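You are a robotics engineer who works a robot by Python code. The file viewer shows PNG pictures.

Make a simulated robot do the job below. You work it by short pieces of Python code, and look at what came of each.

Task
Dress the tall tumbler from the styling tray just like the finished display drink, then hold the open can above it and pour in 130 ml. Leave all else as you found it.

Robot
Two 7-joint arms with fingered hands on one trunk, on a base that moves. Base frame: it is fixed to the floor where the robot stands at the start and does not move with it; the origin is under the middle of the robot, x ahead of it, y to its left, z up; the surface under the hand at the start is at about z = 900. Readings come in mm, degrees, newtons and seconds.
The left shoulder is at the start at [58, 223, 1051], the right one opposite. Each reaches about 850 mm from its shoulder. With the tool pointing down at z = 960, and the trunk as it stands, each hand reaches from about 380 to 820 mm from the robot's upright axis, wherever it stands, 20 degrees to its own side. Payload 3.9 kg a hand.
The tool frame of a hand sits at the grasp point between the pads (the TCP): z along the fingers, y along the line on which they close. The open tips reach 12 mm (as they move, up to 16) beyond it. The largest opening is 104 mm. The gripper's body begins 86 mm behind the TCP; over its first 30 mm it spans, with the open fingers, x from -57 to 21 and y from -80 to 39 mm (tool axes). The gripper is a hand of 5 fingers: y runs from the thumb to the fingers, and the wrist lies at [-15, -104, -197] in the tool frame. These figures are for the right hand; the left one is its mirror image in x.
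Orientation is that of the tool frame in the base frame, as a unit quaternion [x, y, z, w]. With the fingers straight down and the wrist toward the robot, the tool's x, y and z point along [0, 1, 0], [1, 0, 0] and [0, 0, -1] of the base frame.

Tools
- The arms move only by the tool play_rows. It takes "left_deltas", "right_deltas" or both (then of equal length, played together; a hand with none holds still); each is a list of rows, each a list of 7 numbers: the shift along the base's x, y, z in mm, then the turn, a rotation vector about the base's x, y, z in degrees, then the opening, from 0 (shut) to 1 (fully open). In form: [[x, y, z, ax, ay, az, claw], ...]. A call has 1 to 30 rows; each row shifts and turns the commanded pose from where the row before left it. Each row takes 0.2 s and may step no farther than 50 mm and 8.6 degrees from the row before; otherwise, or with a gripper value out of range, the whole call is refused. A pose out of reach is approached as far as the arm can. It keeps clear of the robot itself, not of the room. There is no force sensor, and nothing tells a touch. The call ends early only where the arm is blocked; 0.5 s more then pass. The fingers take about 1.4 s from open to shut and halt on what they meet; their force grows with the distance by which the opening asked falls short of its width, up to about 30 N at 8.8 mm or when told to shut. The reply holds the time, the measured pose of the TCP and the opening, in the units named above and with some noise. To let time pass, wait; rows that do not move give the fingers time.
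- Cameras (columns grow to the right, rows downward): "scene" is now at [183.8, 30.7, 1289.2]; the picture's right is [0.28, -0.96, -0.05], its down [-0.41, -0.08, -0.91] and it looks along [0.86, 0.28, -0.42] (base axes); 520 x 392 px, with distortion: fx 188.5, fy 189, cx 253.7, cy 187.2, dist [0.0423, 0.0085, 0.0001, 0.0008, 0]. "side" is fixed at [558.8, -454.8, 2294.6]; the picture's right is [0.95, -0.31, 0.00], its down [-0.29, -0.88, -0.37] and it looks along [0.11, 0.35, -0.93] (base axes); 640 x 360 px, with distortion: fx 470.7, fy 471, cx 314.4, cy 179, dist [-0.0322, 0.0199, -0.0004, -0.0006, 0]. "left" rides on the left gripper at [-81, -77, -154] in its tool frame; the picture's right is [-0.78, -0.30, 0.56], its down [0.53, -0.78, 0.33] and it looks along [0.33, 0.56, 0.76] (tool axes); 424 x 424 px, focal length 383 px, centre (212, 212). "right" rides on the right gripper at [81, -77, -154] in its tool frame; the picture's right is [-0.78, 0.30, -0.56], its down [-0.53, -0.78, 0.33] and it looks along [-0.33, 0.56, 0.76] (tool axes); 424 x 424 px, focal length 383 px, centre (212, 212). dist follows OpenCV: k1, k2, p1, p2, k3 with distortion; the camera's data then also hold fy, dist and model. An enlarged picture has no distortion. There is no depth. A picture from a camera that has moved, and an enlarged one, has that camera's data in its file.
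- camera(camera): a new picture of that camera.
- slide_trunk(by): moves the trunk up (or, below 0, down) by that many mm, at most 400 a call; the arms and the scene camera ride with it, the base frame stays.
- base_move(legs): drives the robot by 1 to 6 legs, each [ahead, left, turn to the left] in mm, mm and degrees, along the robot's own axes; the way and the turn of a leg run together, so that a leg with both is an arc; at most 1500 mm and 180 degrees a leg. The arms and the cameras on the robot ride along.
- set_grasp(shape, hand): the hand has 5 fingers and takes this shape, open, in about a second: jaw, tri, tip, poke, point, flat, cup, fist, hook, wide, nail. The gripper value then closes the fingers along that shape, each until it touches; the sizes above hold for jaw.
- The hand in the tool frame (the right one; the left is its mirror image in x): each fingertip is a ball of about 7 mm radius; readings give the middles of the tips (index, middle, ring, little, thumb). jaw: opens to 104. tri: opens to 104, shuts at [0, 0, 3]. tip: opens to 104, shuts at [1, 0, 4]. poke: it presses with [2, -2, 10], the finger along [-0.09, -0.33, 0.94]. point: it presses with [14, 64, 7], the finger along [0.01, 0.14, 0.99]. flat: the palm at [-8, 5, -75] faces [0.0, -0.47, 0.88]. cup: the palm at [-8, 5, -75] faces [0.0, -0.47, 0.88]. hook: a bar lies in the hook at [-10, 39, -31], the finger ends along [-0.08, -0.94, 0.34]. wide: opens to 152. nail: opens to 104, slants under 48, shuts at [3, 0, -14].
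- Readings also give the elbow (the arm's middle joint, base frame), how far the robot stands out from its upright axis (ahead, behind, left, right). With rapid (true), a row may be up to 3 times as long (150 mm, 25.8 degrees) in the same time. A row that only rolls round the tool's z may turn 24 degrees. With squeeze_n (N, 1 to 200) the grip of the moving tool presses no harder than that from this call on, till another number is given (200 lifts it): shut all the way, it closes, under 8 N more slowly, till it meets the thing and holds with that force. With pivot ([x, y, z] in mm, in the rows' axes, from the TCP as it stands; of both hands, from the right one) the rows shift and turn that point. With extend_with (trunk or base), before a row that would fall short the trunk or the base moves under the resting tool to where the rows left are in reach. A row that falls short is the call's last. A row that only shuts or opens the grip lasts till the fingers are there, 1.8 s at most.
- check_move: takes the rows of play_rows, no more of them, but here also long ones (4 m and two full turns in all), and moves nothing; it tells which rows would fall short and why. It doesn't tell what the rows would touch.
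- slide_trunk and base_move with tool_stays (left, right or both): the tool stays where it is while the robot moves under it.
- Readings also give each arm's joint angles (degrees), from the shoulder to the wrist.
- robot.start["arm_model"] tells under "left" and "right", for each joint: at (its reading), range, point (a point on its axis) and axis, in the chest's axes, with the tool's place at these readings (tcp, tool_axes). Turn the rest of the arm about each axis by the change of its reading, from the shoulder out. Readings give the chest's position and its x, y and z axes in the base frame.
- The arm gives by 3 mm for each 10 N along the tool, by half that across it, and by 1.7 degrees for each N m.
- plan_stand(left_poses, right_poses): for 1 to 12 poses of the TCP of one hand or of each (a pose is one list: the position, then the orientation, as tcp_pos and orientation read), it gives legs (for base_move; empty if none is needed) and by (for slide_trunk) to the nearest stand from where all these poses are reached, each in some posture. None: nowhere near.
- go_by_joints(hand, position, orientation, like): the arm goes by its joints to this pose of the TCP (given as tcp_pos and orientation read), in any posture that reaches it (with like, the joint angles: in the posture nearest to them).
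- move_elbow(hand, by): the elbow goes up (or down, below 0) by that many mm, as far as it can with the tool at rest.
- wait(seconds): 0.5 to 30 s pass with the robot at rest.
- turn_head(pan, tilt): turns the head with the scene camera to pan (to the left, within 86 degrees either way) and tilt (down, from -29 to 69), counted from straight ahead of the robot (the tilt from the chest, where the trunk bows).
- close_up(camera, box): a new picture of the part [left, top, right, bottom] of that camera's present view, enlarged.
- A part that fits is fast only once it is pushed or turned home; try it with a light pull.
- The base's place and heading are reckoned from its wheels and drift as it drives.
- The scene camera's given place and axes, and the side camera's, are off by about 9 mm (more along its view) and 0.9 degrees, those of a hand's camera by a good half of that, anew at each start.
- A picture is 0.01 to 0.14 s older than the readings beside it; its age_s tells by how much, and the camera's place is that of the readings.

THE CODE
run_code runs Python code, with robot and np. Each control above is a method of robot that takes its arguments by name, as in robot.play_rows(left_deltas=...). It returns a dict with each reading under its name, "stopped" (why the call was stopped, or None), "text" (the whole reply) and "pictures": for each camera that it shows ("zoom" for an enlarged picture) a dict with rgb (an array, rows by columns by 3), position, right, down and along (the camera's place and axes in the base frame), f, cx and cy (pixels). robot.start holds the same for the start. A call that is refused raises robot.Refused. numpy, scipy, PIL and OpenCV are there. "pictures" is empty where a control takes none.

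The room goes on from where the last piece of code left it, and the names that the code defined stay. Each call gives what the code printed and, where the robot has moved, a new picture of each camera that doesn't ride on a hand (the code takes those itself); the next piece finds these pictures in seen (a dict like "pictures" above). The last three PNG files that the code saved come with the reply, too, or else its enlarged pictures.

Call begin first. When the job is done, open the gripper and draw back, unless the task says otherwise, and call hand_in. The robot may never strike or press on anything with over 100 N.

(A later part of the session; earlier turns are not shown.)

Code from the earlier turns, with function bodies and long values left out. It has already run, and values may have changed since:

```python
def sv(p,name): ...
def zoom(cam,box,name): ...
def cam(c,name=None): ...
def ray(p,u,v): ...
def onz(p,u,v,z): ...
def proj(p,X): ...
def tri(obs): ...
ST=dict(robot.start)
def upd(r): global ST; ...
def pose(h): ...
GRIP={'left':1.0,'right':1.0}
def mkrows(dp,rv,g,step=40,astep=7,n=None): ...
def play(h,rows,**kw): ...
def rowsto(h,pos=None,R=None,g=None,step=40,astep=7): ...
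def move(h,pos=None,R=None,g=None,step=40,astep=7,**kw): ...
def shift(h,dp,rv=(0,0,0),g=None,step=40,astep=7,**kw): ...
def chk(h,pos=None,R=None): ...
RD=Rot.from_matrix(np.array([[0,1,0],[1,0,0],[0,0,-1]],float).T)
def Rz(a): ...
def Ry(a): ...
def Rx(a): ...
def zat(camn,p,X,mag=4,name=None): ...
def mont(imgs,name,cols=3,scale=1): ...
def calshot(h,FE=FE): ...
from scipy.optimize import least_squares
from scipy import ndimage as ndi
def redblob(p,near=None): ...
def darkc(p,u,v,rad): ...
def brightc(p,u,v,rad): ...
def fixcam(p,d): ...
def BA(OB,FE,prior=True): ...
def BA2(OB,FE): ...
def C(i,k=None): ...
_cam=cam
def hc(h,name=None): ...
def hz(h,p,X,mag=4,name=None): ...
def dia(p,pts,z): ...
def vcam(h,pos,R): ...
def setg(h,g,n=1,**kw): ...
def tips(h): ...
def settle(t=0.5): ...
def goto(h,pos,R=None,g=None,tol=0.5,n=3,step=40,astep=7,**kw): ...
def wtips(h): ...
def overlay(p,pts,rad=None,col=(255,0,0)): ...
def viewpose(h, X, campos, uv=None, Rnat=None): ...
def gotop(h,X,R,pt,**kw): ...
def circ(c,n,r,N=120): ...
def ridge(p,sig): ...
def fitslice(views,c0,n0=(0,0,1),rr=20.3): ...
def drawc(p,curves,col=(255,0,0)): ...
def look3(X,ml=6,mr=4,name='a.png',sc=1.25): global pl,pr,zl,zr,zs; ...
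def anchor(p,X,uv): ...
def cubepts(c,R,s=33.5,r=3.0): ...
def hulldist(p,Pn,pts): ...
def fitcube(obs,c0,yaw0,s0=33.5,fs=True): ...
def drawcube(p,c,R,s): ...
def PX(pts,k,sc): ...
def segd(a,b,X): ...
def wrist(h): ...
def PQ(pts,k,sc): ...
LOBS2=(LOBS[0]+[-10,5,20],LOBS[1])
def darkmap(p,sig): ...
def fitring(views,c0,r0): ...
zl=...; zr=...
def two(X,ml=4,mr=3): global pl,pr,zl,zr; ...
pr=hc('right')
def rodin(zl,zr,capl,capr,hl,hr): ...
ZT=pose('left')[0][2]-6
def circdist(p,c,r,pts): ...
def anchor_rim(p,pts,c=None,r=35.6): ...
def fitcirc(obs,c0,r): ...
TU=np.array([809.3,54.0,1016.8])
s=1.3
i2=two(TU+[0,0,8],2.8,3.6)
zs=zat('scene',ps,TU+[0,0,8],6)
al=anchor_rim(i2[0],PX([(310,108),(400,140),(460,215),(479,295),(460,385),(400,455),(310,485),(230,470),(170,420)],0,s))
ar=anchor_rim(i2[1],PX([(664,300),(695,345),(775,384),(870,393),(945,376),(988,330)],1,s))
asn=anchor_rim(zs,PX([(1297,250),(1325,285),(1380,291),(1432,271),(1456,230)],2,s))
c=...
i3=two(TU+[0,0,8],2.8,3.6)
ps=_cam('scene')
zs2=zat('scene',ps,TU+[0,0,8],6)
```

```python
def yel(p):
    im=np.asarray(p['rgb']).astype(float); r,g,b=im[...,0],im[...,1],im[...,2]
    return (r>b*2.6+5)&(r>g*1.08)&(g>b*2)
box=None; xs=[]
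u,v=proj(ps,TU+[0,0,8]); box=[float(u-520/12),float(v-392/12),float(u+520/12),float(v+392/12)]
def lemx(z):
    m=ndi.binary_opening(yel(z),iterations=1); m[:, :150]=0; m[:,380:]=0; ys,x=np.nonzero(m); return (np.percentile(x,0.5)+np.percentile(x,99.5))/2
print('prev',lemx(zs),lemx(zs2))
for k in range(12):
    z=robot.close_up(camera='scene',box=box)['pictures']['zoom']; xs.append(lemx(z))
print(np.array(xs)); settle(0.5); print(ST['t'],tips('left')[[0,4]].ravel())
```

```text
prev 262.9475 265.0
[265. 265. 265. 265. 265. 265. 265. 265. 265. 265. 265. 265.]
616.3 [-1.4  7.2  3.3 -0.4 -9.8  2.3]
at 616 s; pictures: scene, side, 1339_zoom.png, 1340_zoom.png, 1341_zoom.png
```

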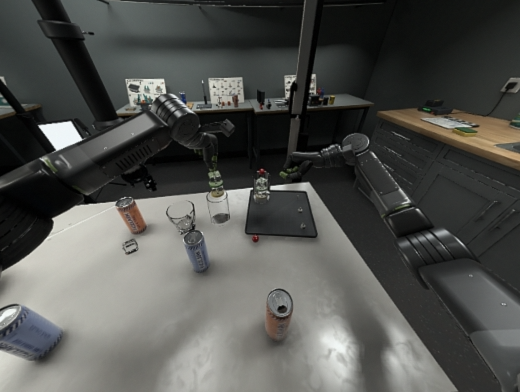

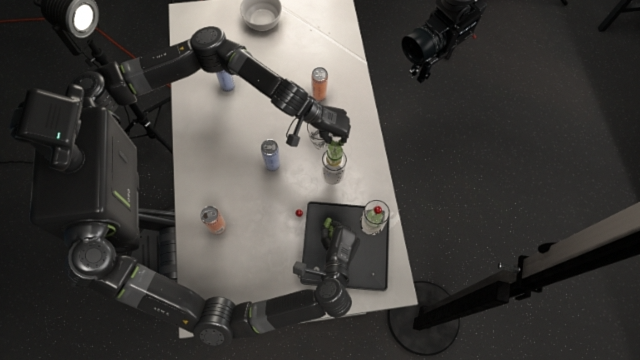

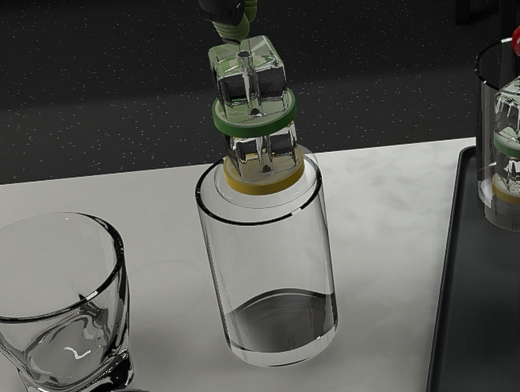

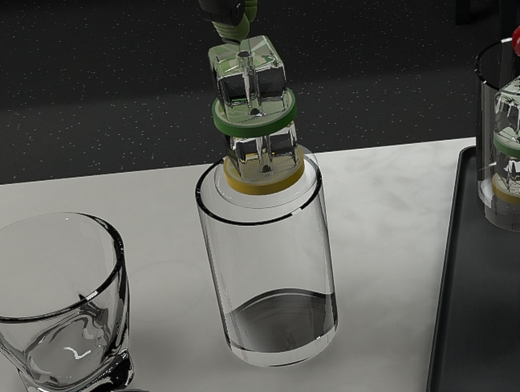

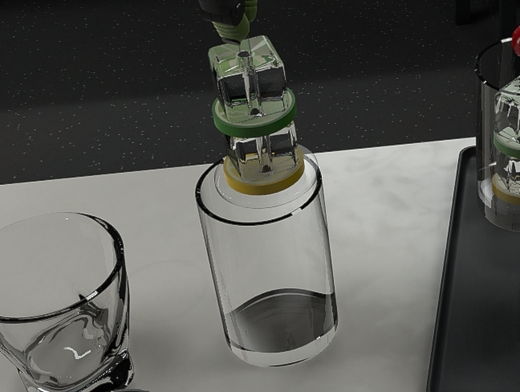

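```python
xs=[]
for dt in (0,0.65,0.7,0.65,0.7):
    if dt: settle(dt)
    z=robot.close_up(camera='scene',box=box)['pictures']['zoom']; xs.append((ST['t'],lemx(z)))
print(xs,tips('left')[[0,4]].ravel())
i3=two(TU+[0,0,8],2.8,3.6); mont(i3+[two(pose('left')[0],4,3)[0]],'a.png',3,1.3)
```

```text
[(616.3, np.float64(264.0)), (617.0, np.float64(262.5)), (617.7, np.float64(263.5)), (618.4, np.float64(262.98)), (619.1, np.float64(263.98))] [-1.4  7.2  3.3 -0.4 -9.8  2.3]
at 619 s; pictures: scene, side, a.png
```

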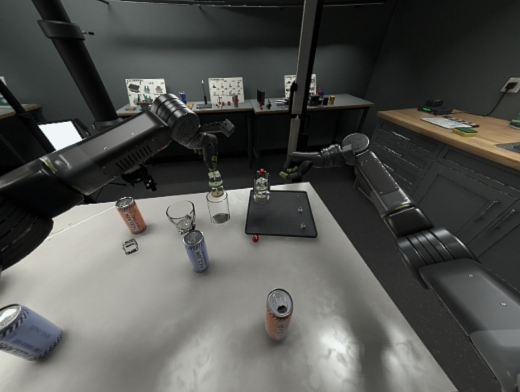

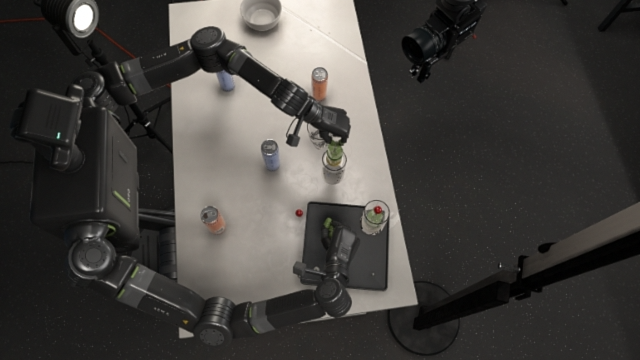

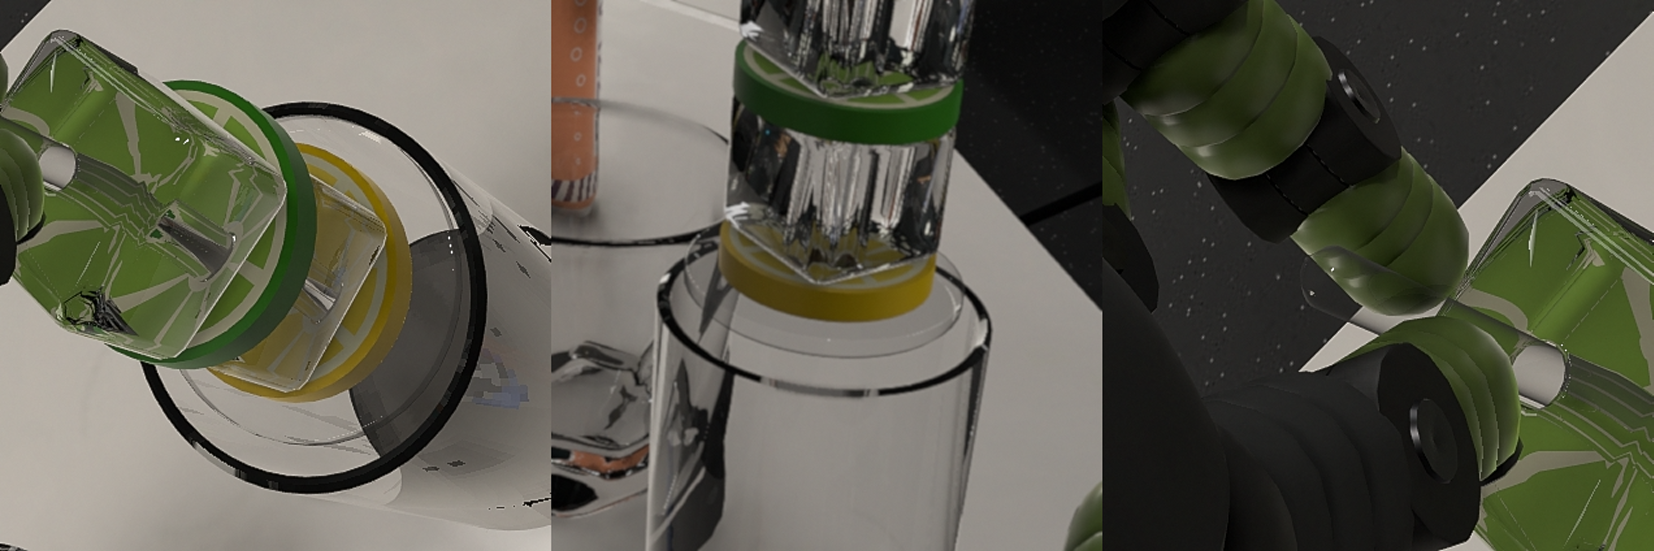

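```python
shift('left',[2.3,3.3,0],step=1.4); settle(0.6)
z0=robot.close_up(camera='scene',box=box)['pictures']['zoom']
shift('left',[0,0,-22],step=4); settle()
i3=two(TU+[0,0,-5],2.8,3.0); z1=robot.close_up(camera='scene',box=box)['pictures']['zoom']
mont(i3+[np.asarray(z0['rgb'])[:,48:472],np.asarray(z1['rgb'])[:,48:472]],'a.png',2,1.3); print(tips('left')[[0,4]].ravel())
```

```text
left at [ 810.8   53.2 1135.4] w 3.9
left at [ 811.8   52.8 1112.3] w 3.9
[-1.4  7.2  3.3 -0.4 -9.8  2.3]
at 623 s; pictures: scene, side, a.png
```

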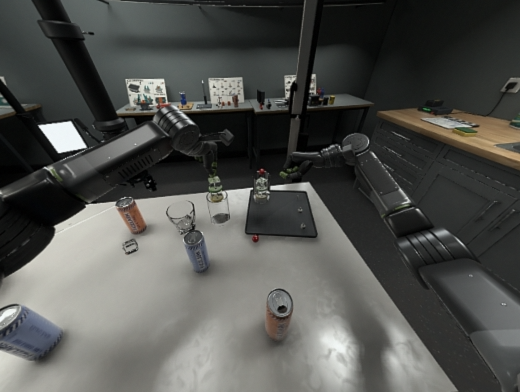

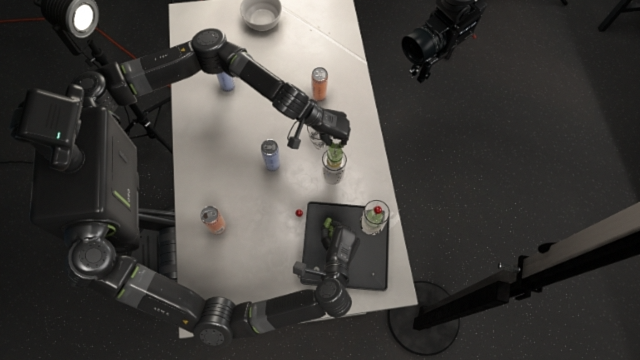

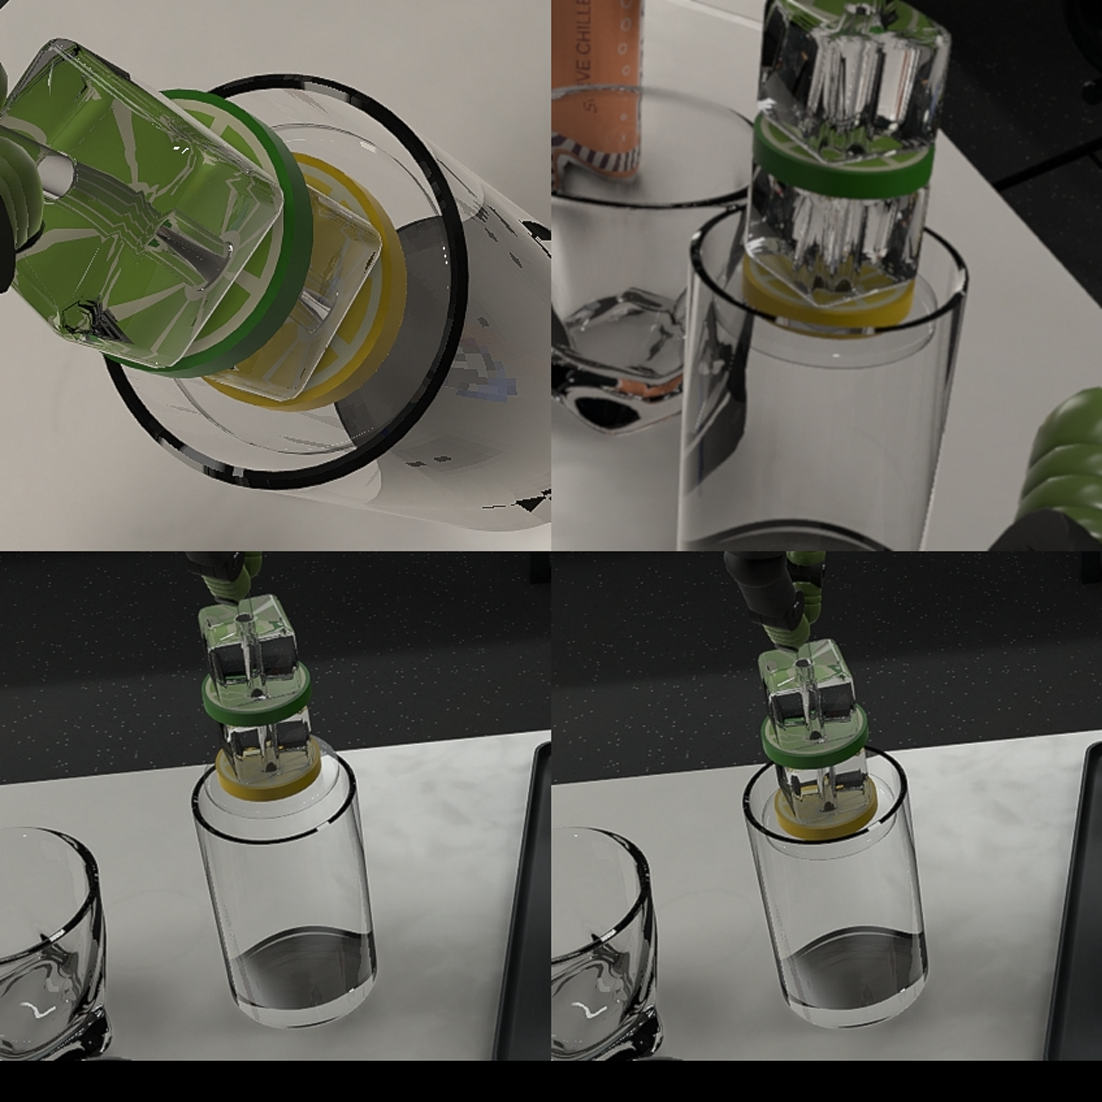

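```python
print(ZT)
shift('left',[0,0,-86],step=7); settle()
ims=[]
for k in range(3):
    i3=two(TU+[0,0,-40],2.2,2.8); ims.append(i3[1]); ims.append(hz('right',pr,TU+[0,0,8],6))
    print(pose('left')[0],tips('left')[[0,4]].ravel())
    if k<2: shift('left',[0,0,-3],step=2); settle()
mont([ims[i] for i in (0,2,4,1,3,5)],'a.png',3,1.2)
```

```text
1009.5
left at [ 810.3   55.  1028.2] w 3.9
[ 810.4   55.1 1028.2] [-1.4  7.2  3.3 -0.4 -9.8  2.3]
left at [ 809.8   53.9 1024.1] w 3.9
[ 809.8   53.9 1024.1] [-1.4  7.2  3.3 -0.4 -9.8  2.3]
left at [ 811.4   55.4 1022.1] w 4.2
[ 811.4   55.4 1022. ] [-1.4  7.2  3.3 -0.4 -9.8  2.3]
at 629 s; pictures: scene, side, a.png
```

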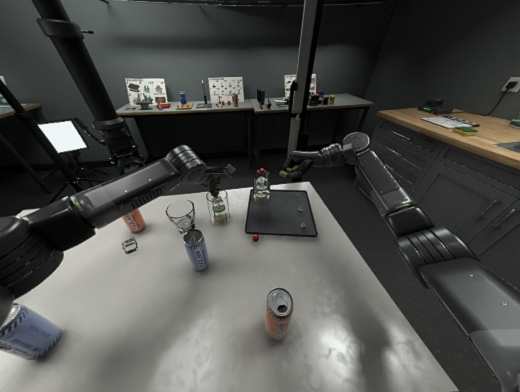

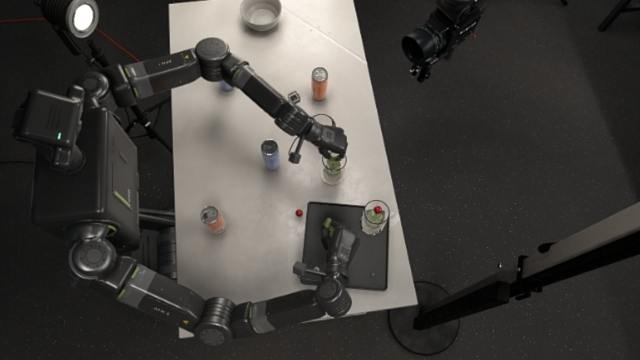

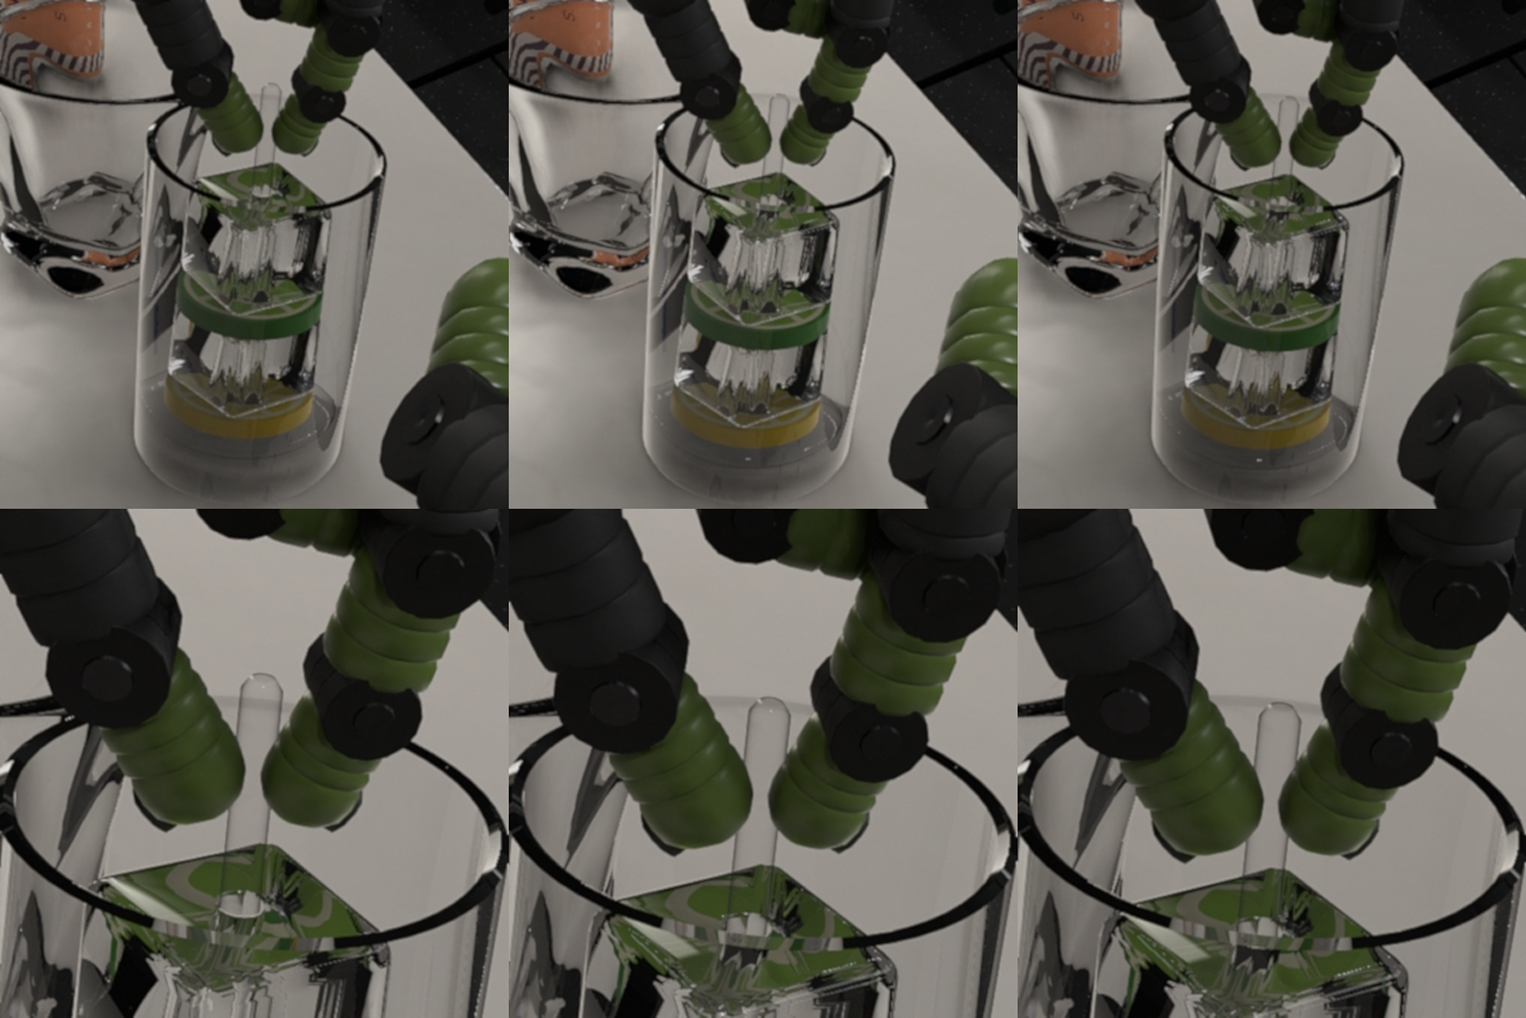

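```python
shift('left',[0,0,-2],step=2); settle(); pr=hc('right'); ims=[hz('right',pr,TU+[0,0,8],6)]
setg('left',0.15); settle(); pr=hc('right'); ims.append(hz('right',pr,TU+[0,0,8],6))
shift('left',[0,0,50],step=8); settle()
i3=two(TU+[0,0,-40],2.2,2.8); ims.append(hz('right',pr,TU+[0,0,8],6))
mont(ims,'a.png',3,1.1); mont(i3,'b.png',2,1.5)
```

```text
left at [ 809.9   52.9 1022.7] w 4.5
left at [ 811.6   53.2 1069.1] w 13.2
at 634 s; pictures: scene, side, a.png, b.png
```

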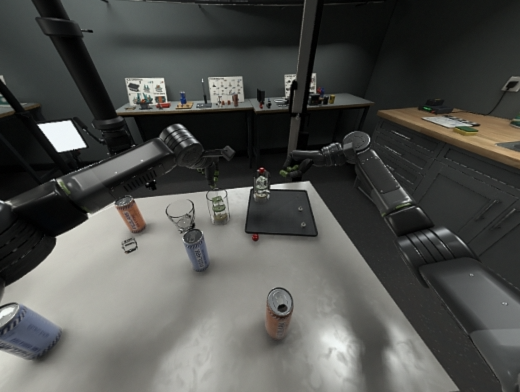

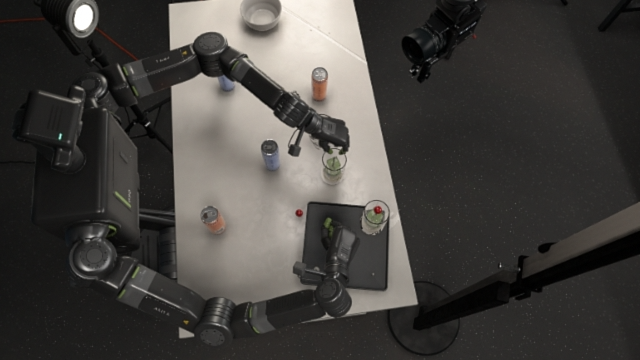

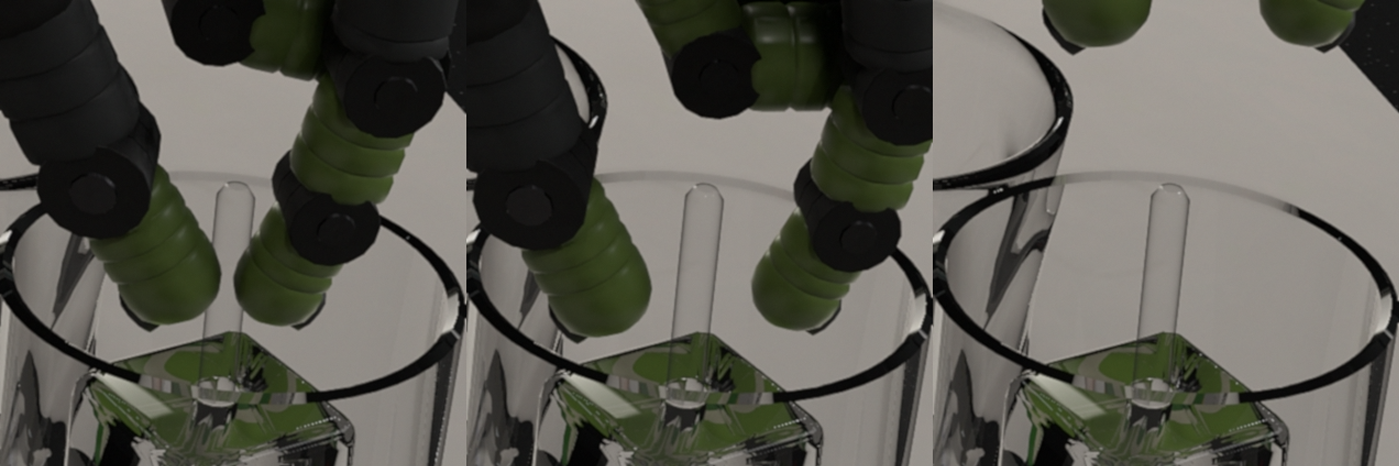

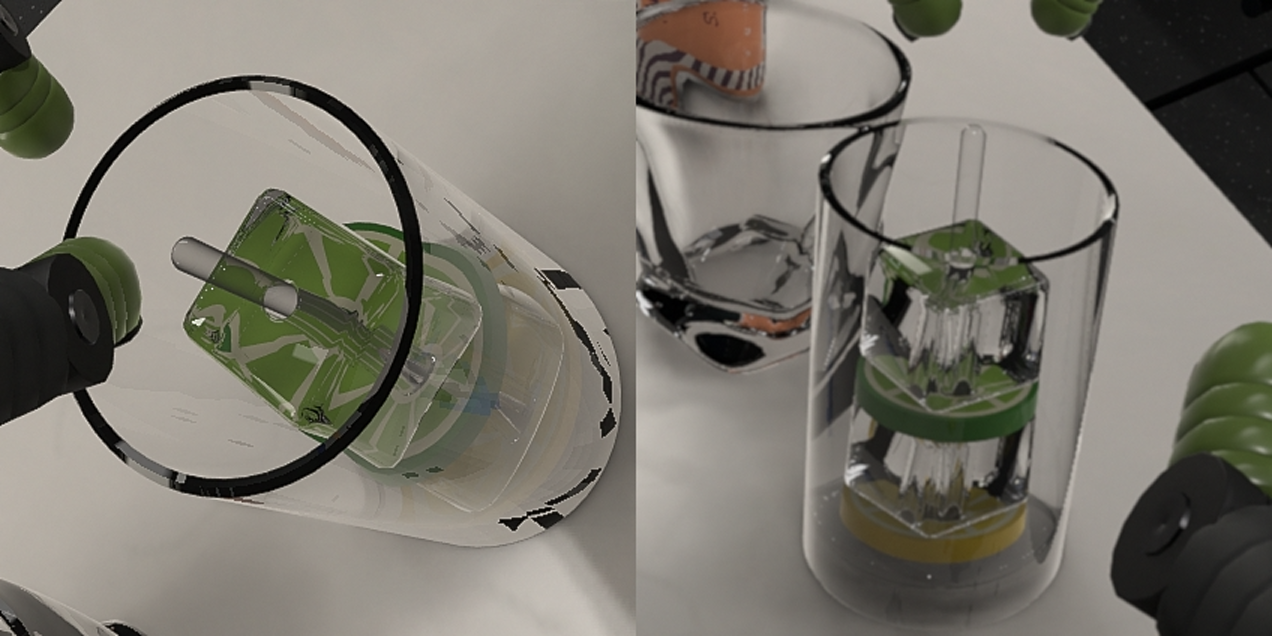

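```python
import inspect
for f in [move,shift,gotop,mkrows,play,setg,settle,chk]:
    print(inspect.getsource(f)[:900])
for k in ['left_tcp_pos','left_orientation','left_joint angles','left_elbow','right_tcp_pos','right_orientation','right_joint angles','right_elbow','left_fingertips']: print(k,ST[k])
pl=hc('left'); pr=hc('right'); ps=_cam('scene'); pd=_cam('side')
mont([pl,pr],'a.png',2,1.5); mont([ps],'b.png',1,2); mont([pd],'c.png',1,2)
```

```text
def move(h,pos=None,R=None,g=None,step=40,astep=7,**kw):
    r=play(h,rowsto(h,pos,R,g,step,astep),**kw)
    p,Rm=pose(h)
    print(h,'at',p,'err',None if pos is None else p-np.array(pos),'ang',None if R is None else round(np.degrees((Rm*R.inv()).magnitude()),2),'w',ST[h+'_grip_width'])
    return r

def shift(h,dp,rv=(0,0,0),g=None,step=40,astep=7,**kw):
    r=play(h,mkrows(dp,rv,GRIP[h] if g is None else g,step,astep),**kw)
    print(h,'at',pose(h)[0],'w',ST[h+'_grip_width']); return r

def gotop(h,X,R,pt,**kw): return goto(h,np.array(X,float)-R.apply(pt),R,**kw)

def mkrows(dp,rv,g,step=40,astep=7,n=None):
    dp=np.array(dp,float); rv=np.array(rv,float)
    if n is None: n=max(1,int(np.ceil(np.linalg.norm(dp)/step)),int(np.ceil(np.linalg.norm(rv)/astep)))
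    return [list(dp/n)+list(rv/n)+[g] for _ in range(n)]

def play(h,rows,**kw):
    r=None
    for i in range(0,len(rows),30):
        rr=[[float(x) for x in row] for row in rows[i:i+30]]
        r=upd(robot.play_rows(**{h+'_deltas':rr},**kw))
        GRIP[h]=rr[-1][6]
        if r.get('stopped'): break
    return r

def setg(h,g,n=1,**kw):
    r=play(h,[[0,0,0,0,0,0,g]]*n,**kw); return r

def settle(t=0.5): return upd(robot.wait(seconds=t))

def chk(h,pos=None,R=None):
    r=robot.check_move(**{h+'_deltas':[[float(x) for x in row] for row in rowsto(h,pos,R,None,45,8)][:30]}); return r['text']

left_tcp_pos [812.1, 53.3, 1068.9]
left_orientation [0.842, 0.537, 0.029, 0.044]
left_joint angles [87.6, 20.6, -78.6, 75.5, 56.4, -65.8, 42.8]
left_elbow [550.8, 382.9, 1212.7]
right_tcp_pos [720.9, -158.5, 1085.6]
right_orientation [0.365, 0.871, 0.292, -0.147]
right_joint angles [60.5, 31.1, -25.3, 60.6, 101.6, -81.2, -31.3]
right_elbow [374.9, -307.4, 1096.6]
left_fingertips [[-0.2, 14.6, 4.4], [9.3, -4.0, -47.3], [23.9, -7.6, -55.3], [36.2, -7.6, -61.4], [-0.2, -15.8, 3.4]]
at 634 s; pictures: a.png, b.png, c.png
```

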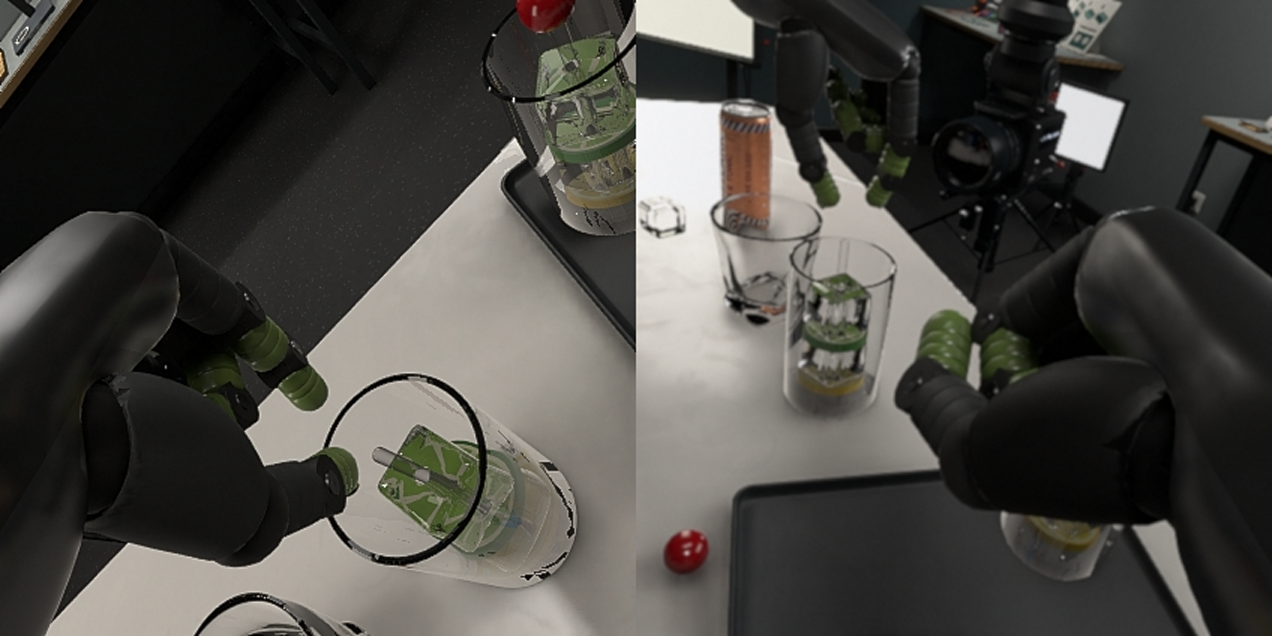

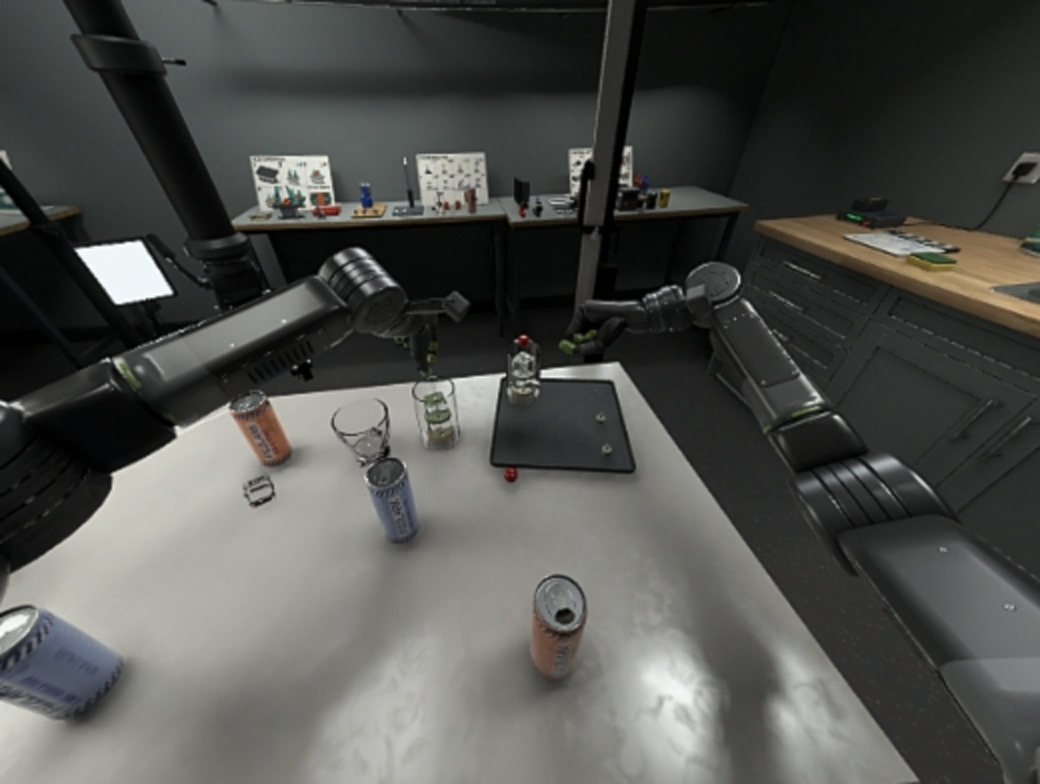

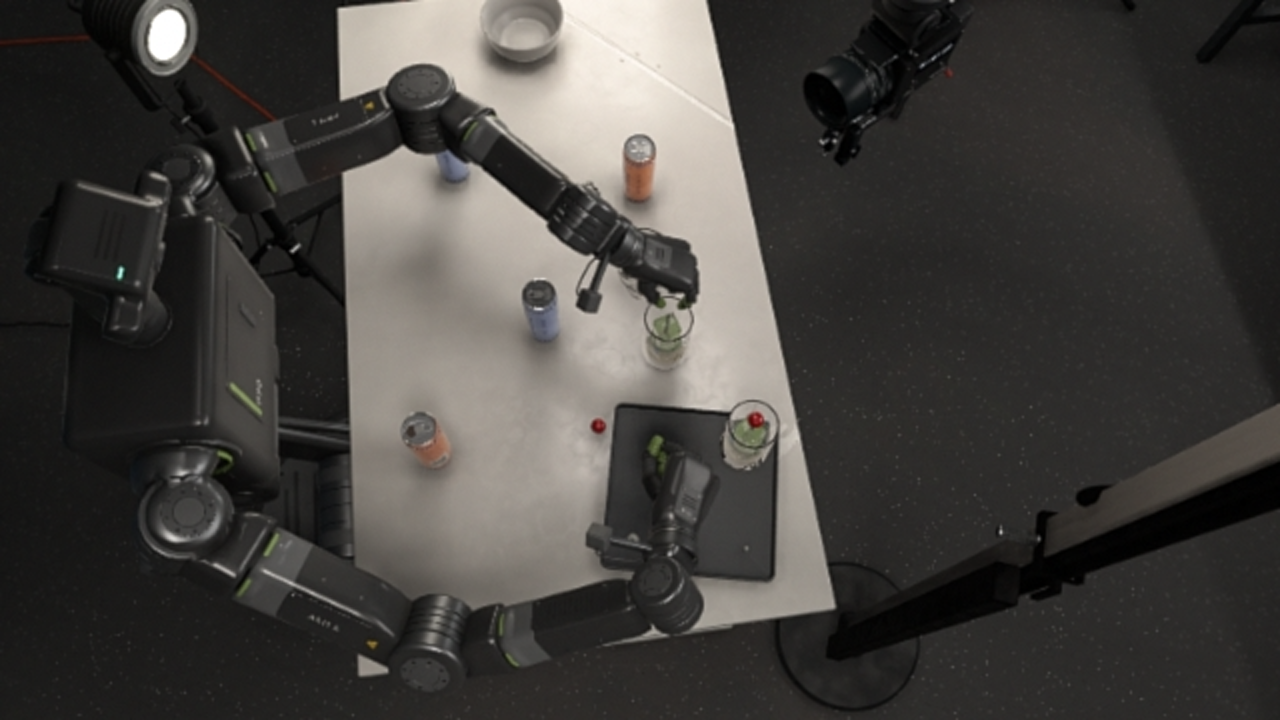

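```python
CH=np.array([669,-42,910.])
z1=hz('right',pr,CH,6); z2=hz('left',pl,[873,-139,1030],5); z3=hz('left',pl,[809,54,1020],5); z4=hz('right',pr,[809,54,1020],6)
mont([z1,z2 if z2 is not None else pl,z3,z4],'a.png',2,1.4)
print(redblob(z1)); 
c,r,e=redblob(z1); X=onz(z1,c[0],c[1],910); print(X, r*np.dot(X-z1['position'],z1['along'])/z1['f'])
```

```text
(array([201.7, 217.9]), np.float64(85.4519092183209), np.False_)
[668.9 -43.  910. ] 11.75208960257514
at 634 s; pictures: a.png
```

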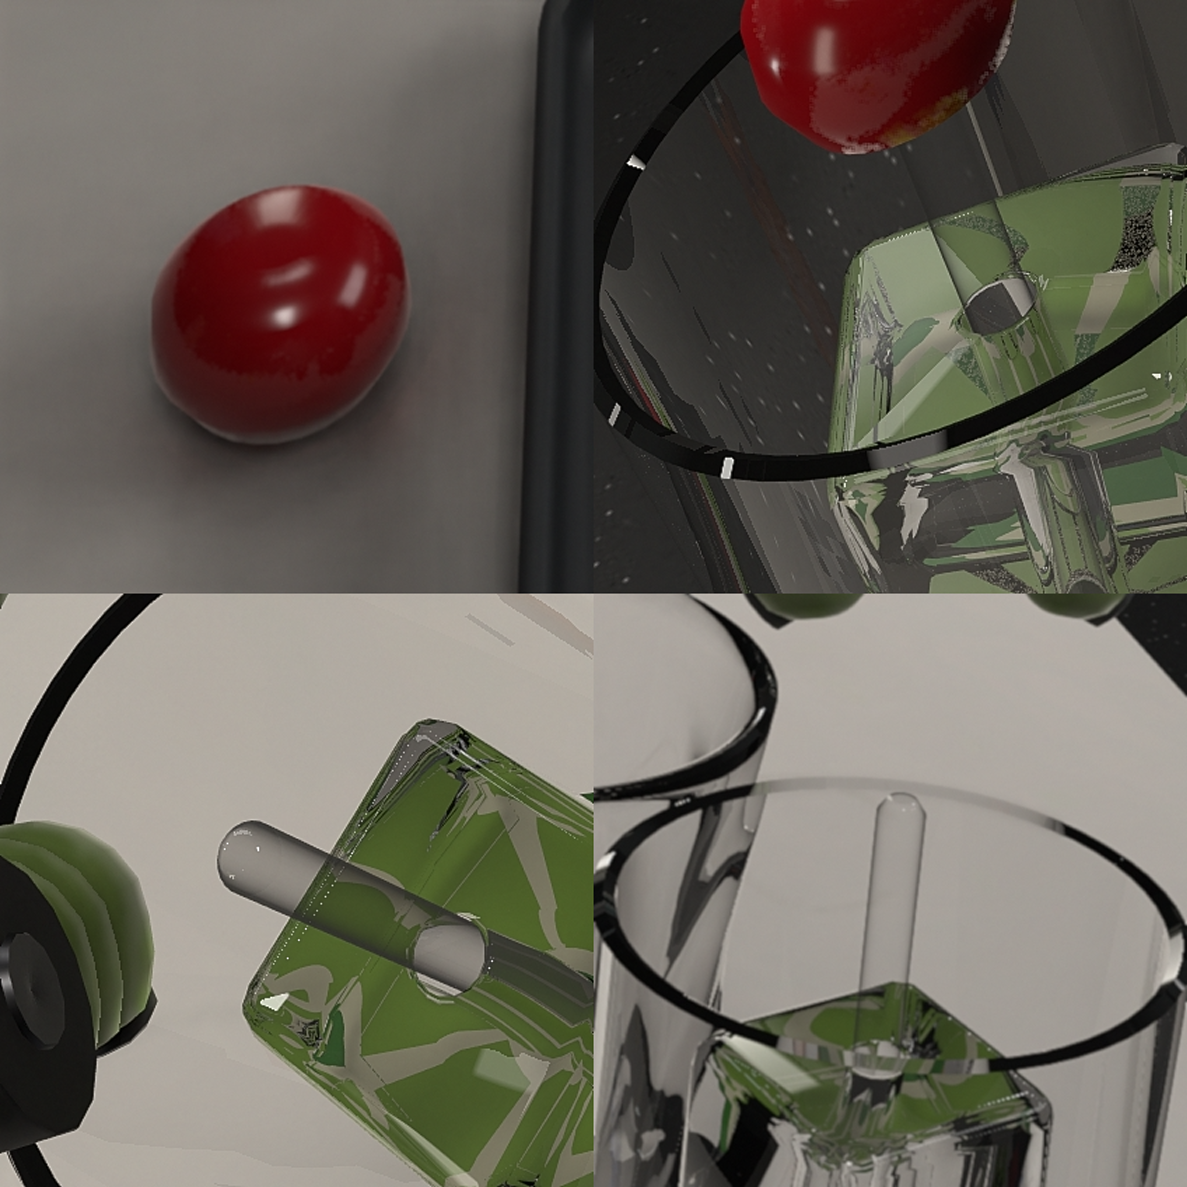

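```python
v=vcam('left',*LOBS2); print(v['position'],v['along'],proj(v,CH))
# tray edge near the cherry
pts=[(535/1.4,40/1.4),(521/1.4,560/1.4)]
E=[onz(z1,u,v_,908) for u,v_ in pts]; print(E); d=(E[0]-E[1])[:2]; d/=np.linalg.norm(d); print(np.degrees(np.arctan2(d[1],d[0])), np.cross(d,(np.array([668.9,-43])-E[1][:2])))
for cp in [(520,190,1200),(560,200,1230),(480,150,1180)]:
    pos,R=viewpose('left',CH,np.array(cp,float),None,LOBS2[1]); print(cp,pos,R.as_matrix()[:,2],'wrist',pos+R.apply([15,-104,-197]),chk('left',pos,R)[:200])
for th in (60,70,80):
    print(th,chk('right',[669,-43,1000],Rz(th)*RD)[:400])
```

```text
[ 520.  315. 1190.] [ 0.3 -0.8 -0.5] [199.  260.4]
[array([701.2, -23.1, 908. ]), array([678.8, -78.5, 908. ])]
67.92835480949142 22.492601877726592
(520, 190, 1200) [ 623.9  126.4 1053.8] [-0.  -0.3 -1. ] wrist [ 584.8  275.8 1215.1] every row is in reach
left fingertips at the last pose, as now bent (base frame): [[632.0, 113.0, 1054.0], [630.0, 148.0, 1097.0], [642.0, 162.0, 1100.0], [651.0, 170.0, 1105.0], [614.0, 138.0, 1048.0
(560, 200, 1230) [ 646.   133.3 1073.9] [-0.1 -0.3 -1. ] wrist [ 633.   279.5 1242.2] every row is in reach
left fingertips at the last pose, as now bent (base frame): [[653.0, 119.0, 1073.0], [658.0, 153.0, 1117.0], [671.0, 165.0, 1120.0], [680.0, 173.0, 1123.0], [637.0, 146.0, 1070.0
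(480, 150, 1180) [ 602.3  104.6 1041.4] [ 0.1 -0.3 -1. ] wrist [ 533.   241.8 1203.4] every row is in reach
left fingertips at the last pose, as now bent (base frame): [[611.0, 93.0, 1042.0], [602.0, 126.0, 1086.0], [612.0, 140.0, 1091.0], [619.0, 150.0, 1096.0], [591.0, 115.0, 1036.0]
60 every row is in reach
right fingertips at the last pose, as now bent (base frame): [[660.0, -47.0, 1058.0], [673.0, -57.0, 1057.0], [684.0, -67.0, 1062.0], [695.0, -73.0, 1067.0], [659.0, -20.0, 1019.0]]
70 every row is in reach
right fingertips at the last pose, as now bent (base frame): [[660.0, -49.0, 1058.0], [675.0, -56.0, 1057.0], [688.0, -64.0, 1062.0], [699.0, -68.0, 1067.0], [655.0, -22.0, 1019.0]]
80 every row is in reach
right fingertips at the last pose, as now bent (base frame): [[661.0, -50.0, 1058.0], [676.0, -54.0, 1057.0], [690.0, -60.0, 1062.0], [702.0, -62.0, 1067.0], [651.0, -25.0, 1019.0]]
at 634 s; pictures: scene, side
```

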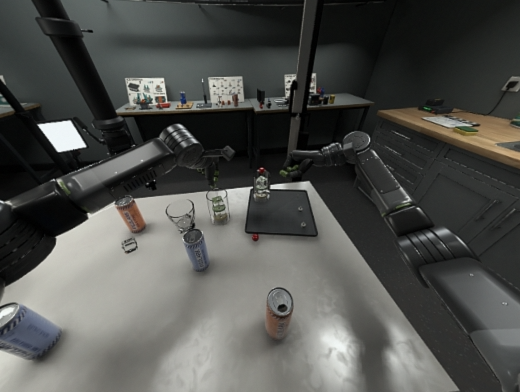

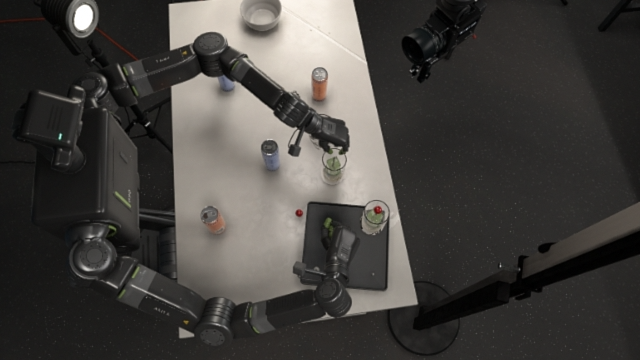

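```python
shift('left',[0,0,45]); settle()
pl=hc('left'); zd=hz('left',pl,[873,-139,1036],6); zt=hz('left',pl,[809,54,1024],6); PL_A=(pl,zd,zt)
mont([pl,zd,zt],'a.png',3,1.25)
print(redblob(zd))
```

```text
left at [ 811.1   53.1 1113.6] w 13.2
(array([213.8, 187.5]), np.float64(105.60146093952926), np.False_)
at 636 s; pictures: scene, side, a.png
```

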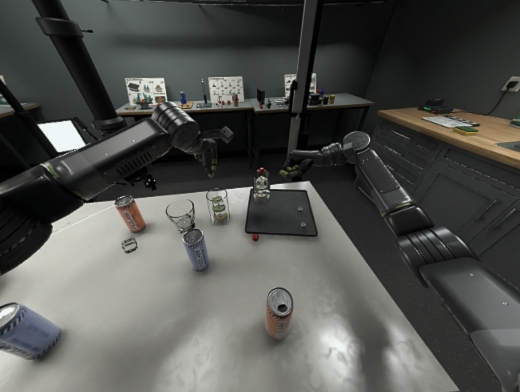

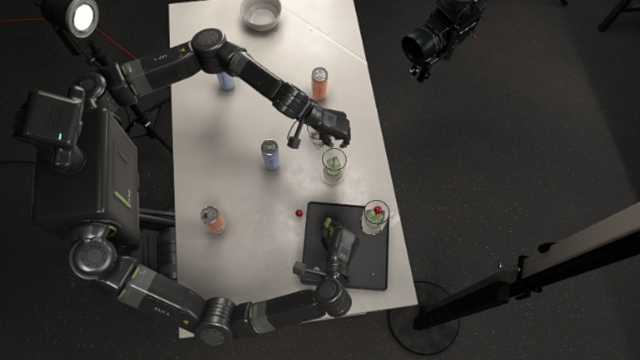

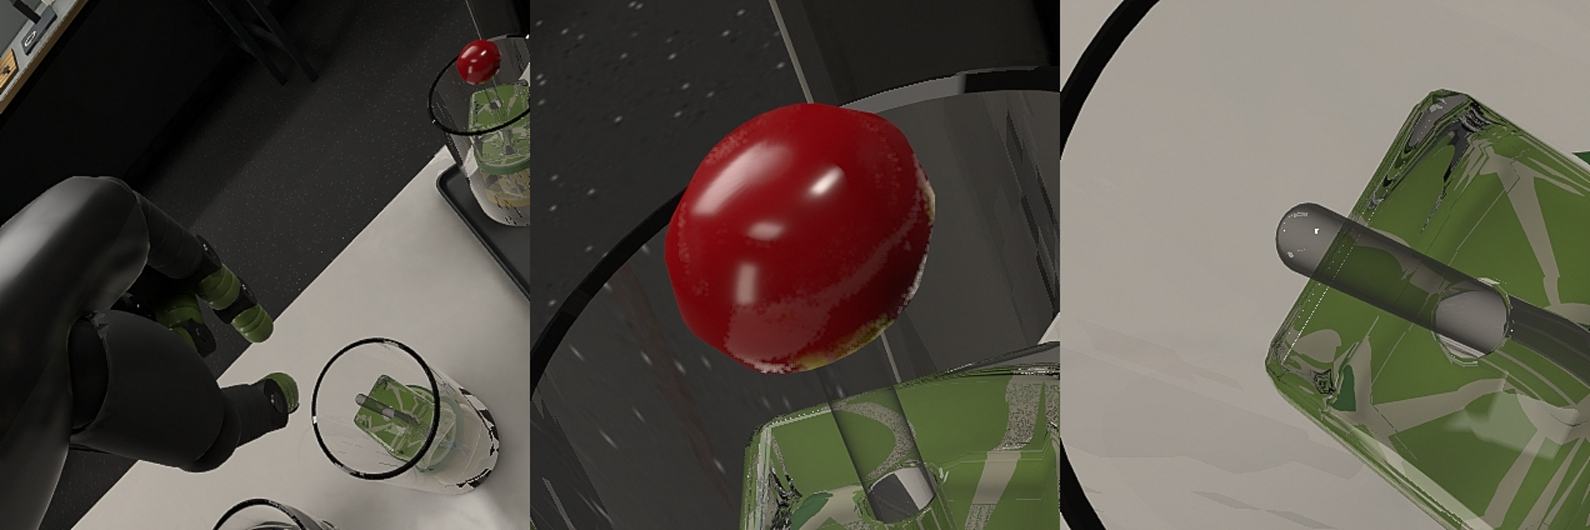

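```python
pos,R=viewpose('left',CH,np.array([480,190,1225.]),None,LOBS2[1]); print(pos,chk('left',pos,R)[:60])
move('left',pos,R)
print(ST['left_elbow'])
upd(robot.set_grasp(shape='tri',hand='right')); GRIP['right']=1.0
print(tips('right'),ST['right_grip_width'])
RC=Rz(75)*RD
print(chk('right',[669,-43,1060],RC)[:60])
move('right',[669,-43,1060],RC,g=0.33); settle()
print(tips('right'),ST['right_joint angles'],ST['right_elbow'])
look3(CH,6,4)
```

```text
[ 593.2  137.2 1081.5] every row is in reach
left fingertips at the last pose, as n
left at [ 592.   136.3 1082.5] err [-1.2 -0.9  1. ] ang 0.24 w 13.2
[456.9, 566.1, 1182.5]
[[  9.3  50.5   4.9]
 [ -9.6  56.5   4.4]
 [-25.1  -7.7 -57.4]
 [-36.3  -8.6 -62.1]
 [  1.8 -56.4   2.5]] 97.0
every row is in reach
right fingertips at the last pose, as 
right at [ 667.7  -45.2 1063.3] err [-1.3 -2.2  3.3] ang 0.26 w 33.5
[[  9.2  24.1   3.9]
 [ -8.7  24.7   3.9]
 [-25.5  -7.2 -55.1]
 [-36.1  -8.3 -62.3]
 [  0.8 -24.8   3.6]] [67.5, 24.2, -43.4, 81.2, 84.7, -91.2, -38.0] [413.1, -269.7, 1119.3]
at 642 s; pictures: scene, side, a.png
```

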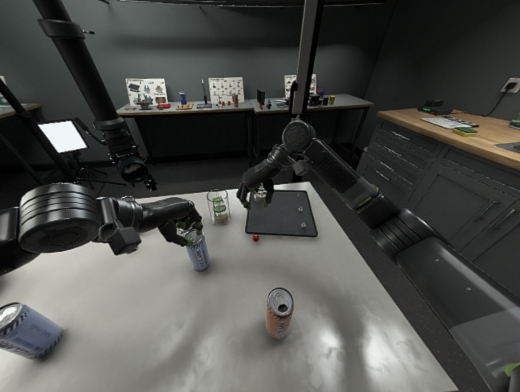

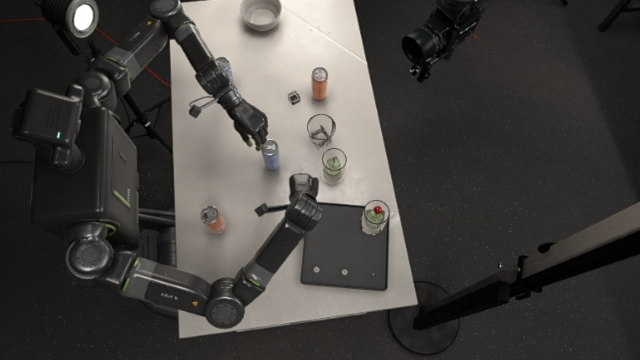

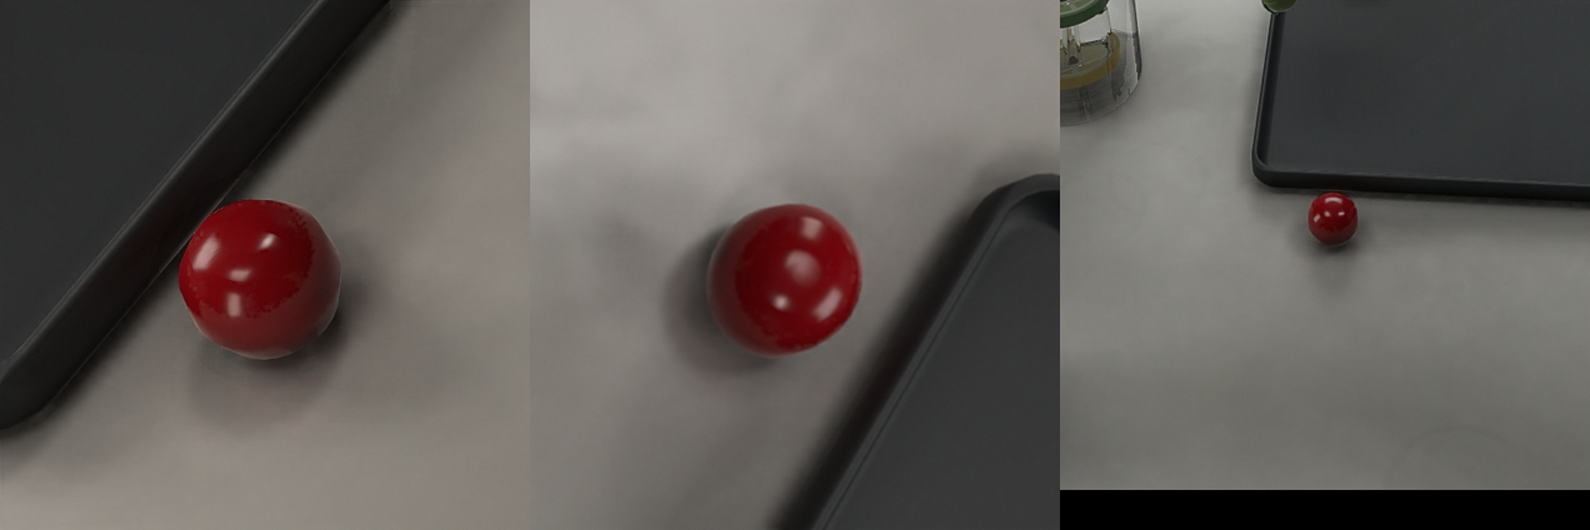

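```python
bl=redblob(zl); br=redblob(zr); X,res=tri([(zl,*bl[0]),(zr,*br[0])]); print(X,res, bl[1]*np.linalg.norm(X-zl['position'])/zl['f'], br[1]*np.linalg.norm(X-zr['position'])/zr['f'])
def toolray(h,p,u,v):
    P_,R_=pose(h); o,d=ray(p,u,v); return R_.inv().apply(o-P_),R_.inv().apply(d)
def solve_rays(rs):
    A=np.zeros((3,3));b=np.zeros(3)
    for o,d in rs:
        M=np.eye(3)-np.outer(d,d); A+=M; b+=M@o
    X=np.linalg.solve(A,b); return X,[round(float(np.linalg.norm((np.eye(3)-np.outer(d,d))@(X-o))),2) for o,d in rs]
OB=[]; CUM=np.zeros(3)
def addob(h,z,uv):
    o,d=toolray(h,z,*uv); OB.append((RC.apply(o)+CUM,RC.apply(d)))
addob('right',zr,br[0])
CH=X.copy()
for dz in (-70,-50):
    shift('right',[0,0,dz]); CUM=CUM+[0,0,dz]; settle()
    look3(CH,6,4); br=redblob(zr); print(br); addob('right',zr,br[0])
Xr,res=solve_rays(OB); print('cherry rel. TCP (base axes)',Xr-CUM,res,'by readings',CH-pose('right')[0])
mont([zl,zr,pr],'a.png',3,1.25)
```

```text
[671.1 -43.1 906.2] [1.4, 1.4] 11.551379253813872 12.37704906576256
right at [666.6 -45.5 992.2] w 33.5
(array([209.5, 209.3]), np.float64(69.01124920679148), np.False_)
right at [668.4 -46.  943.1] w 33.5
(array([214.9, 214.2]), np.float64(79.93194627607316), np.False_)
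cherry rel. TCP (base axes) [ -1.7   0.4 -26.8] [1.3, 2.3, 1.04] by readings [  2.8   2.9 -37.3]
at 645 s; pictures: scene, side, a.png
```

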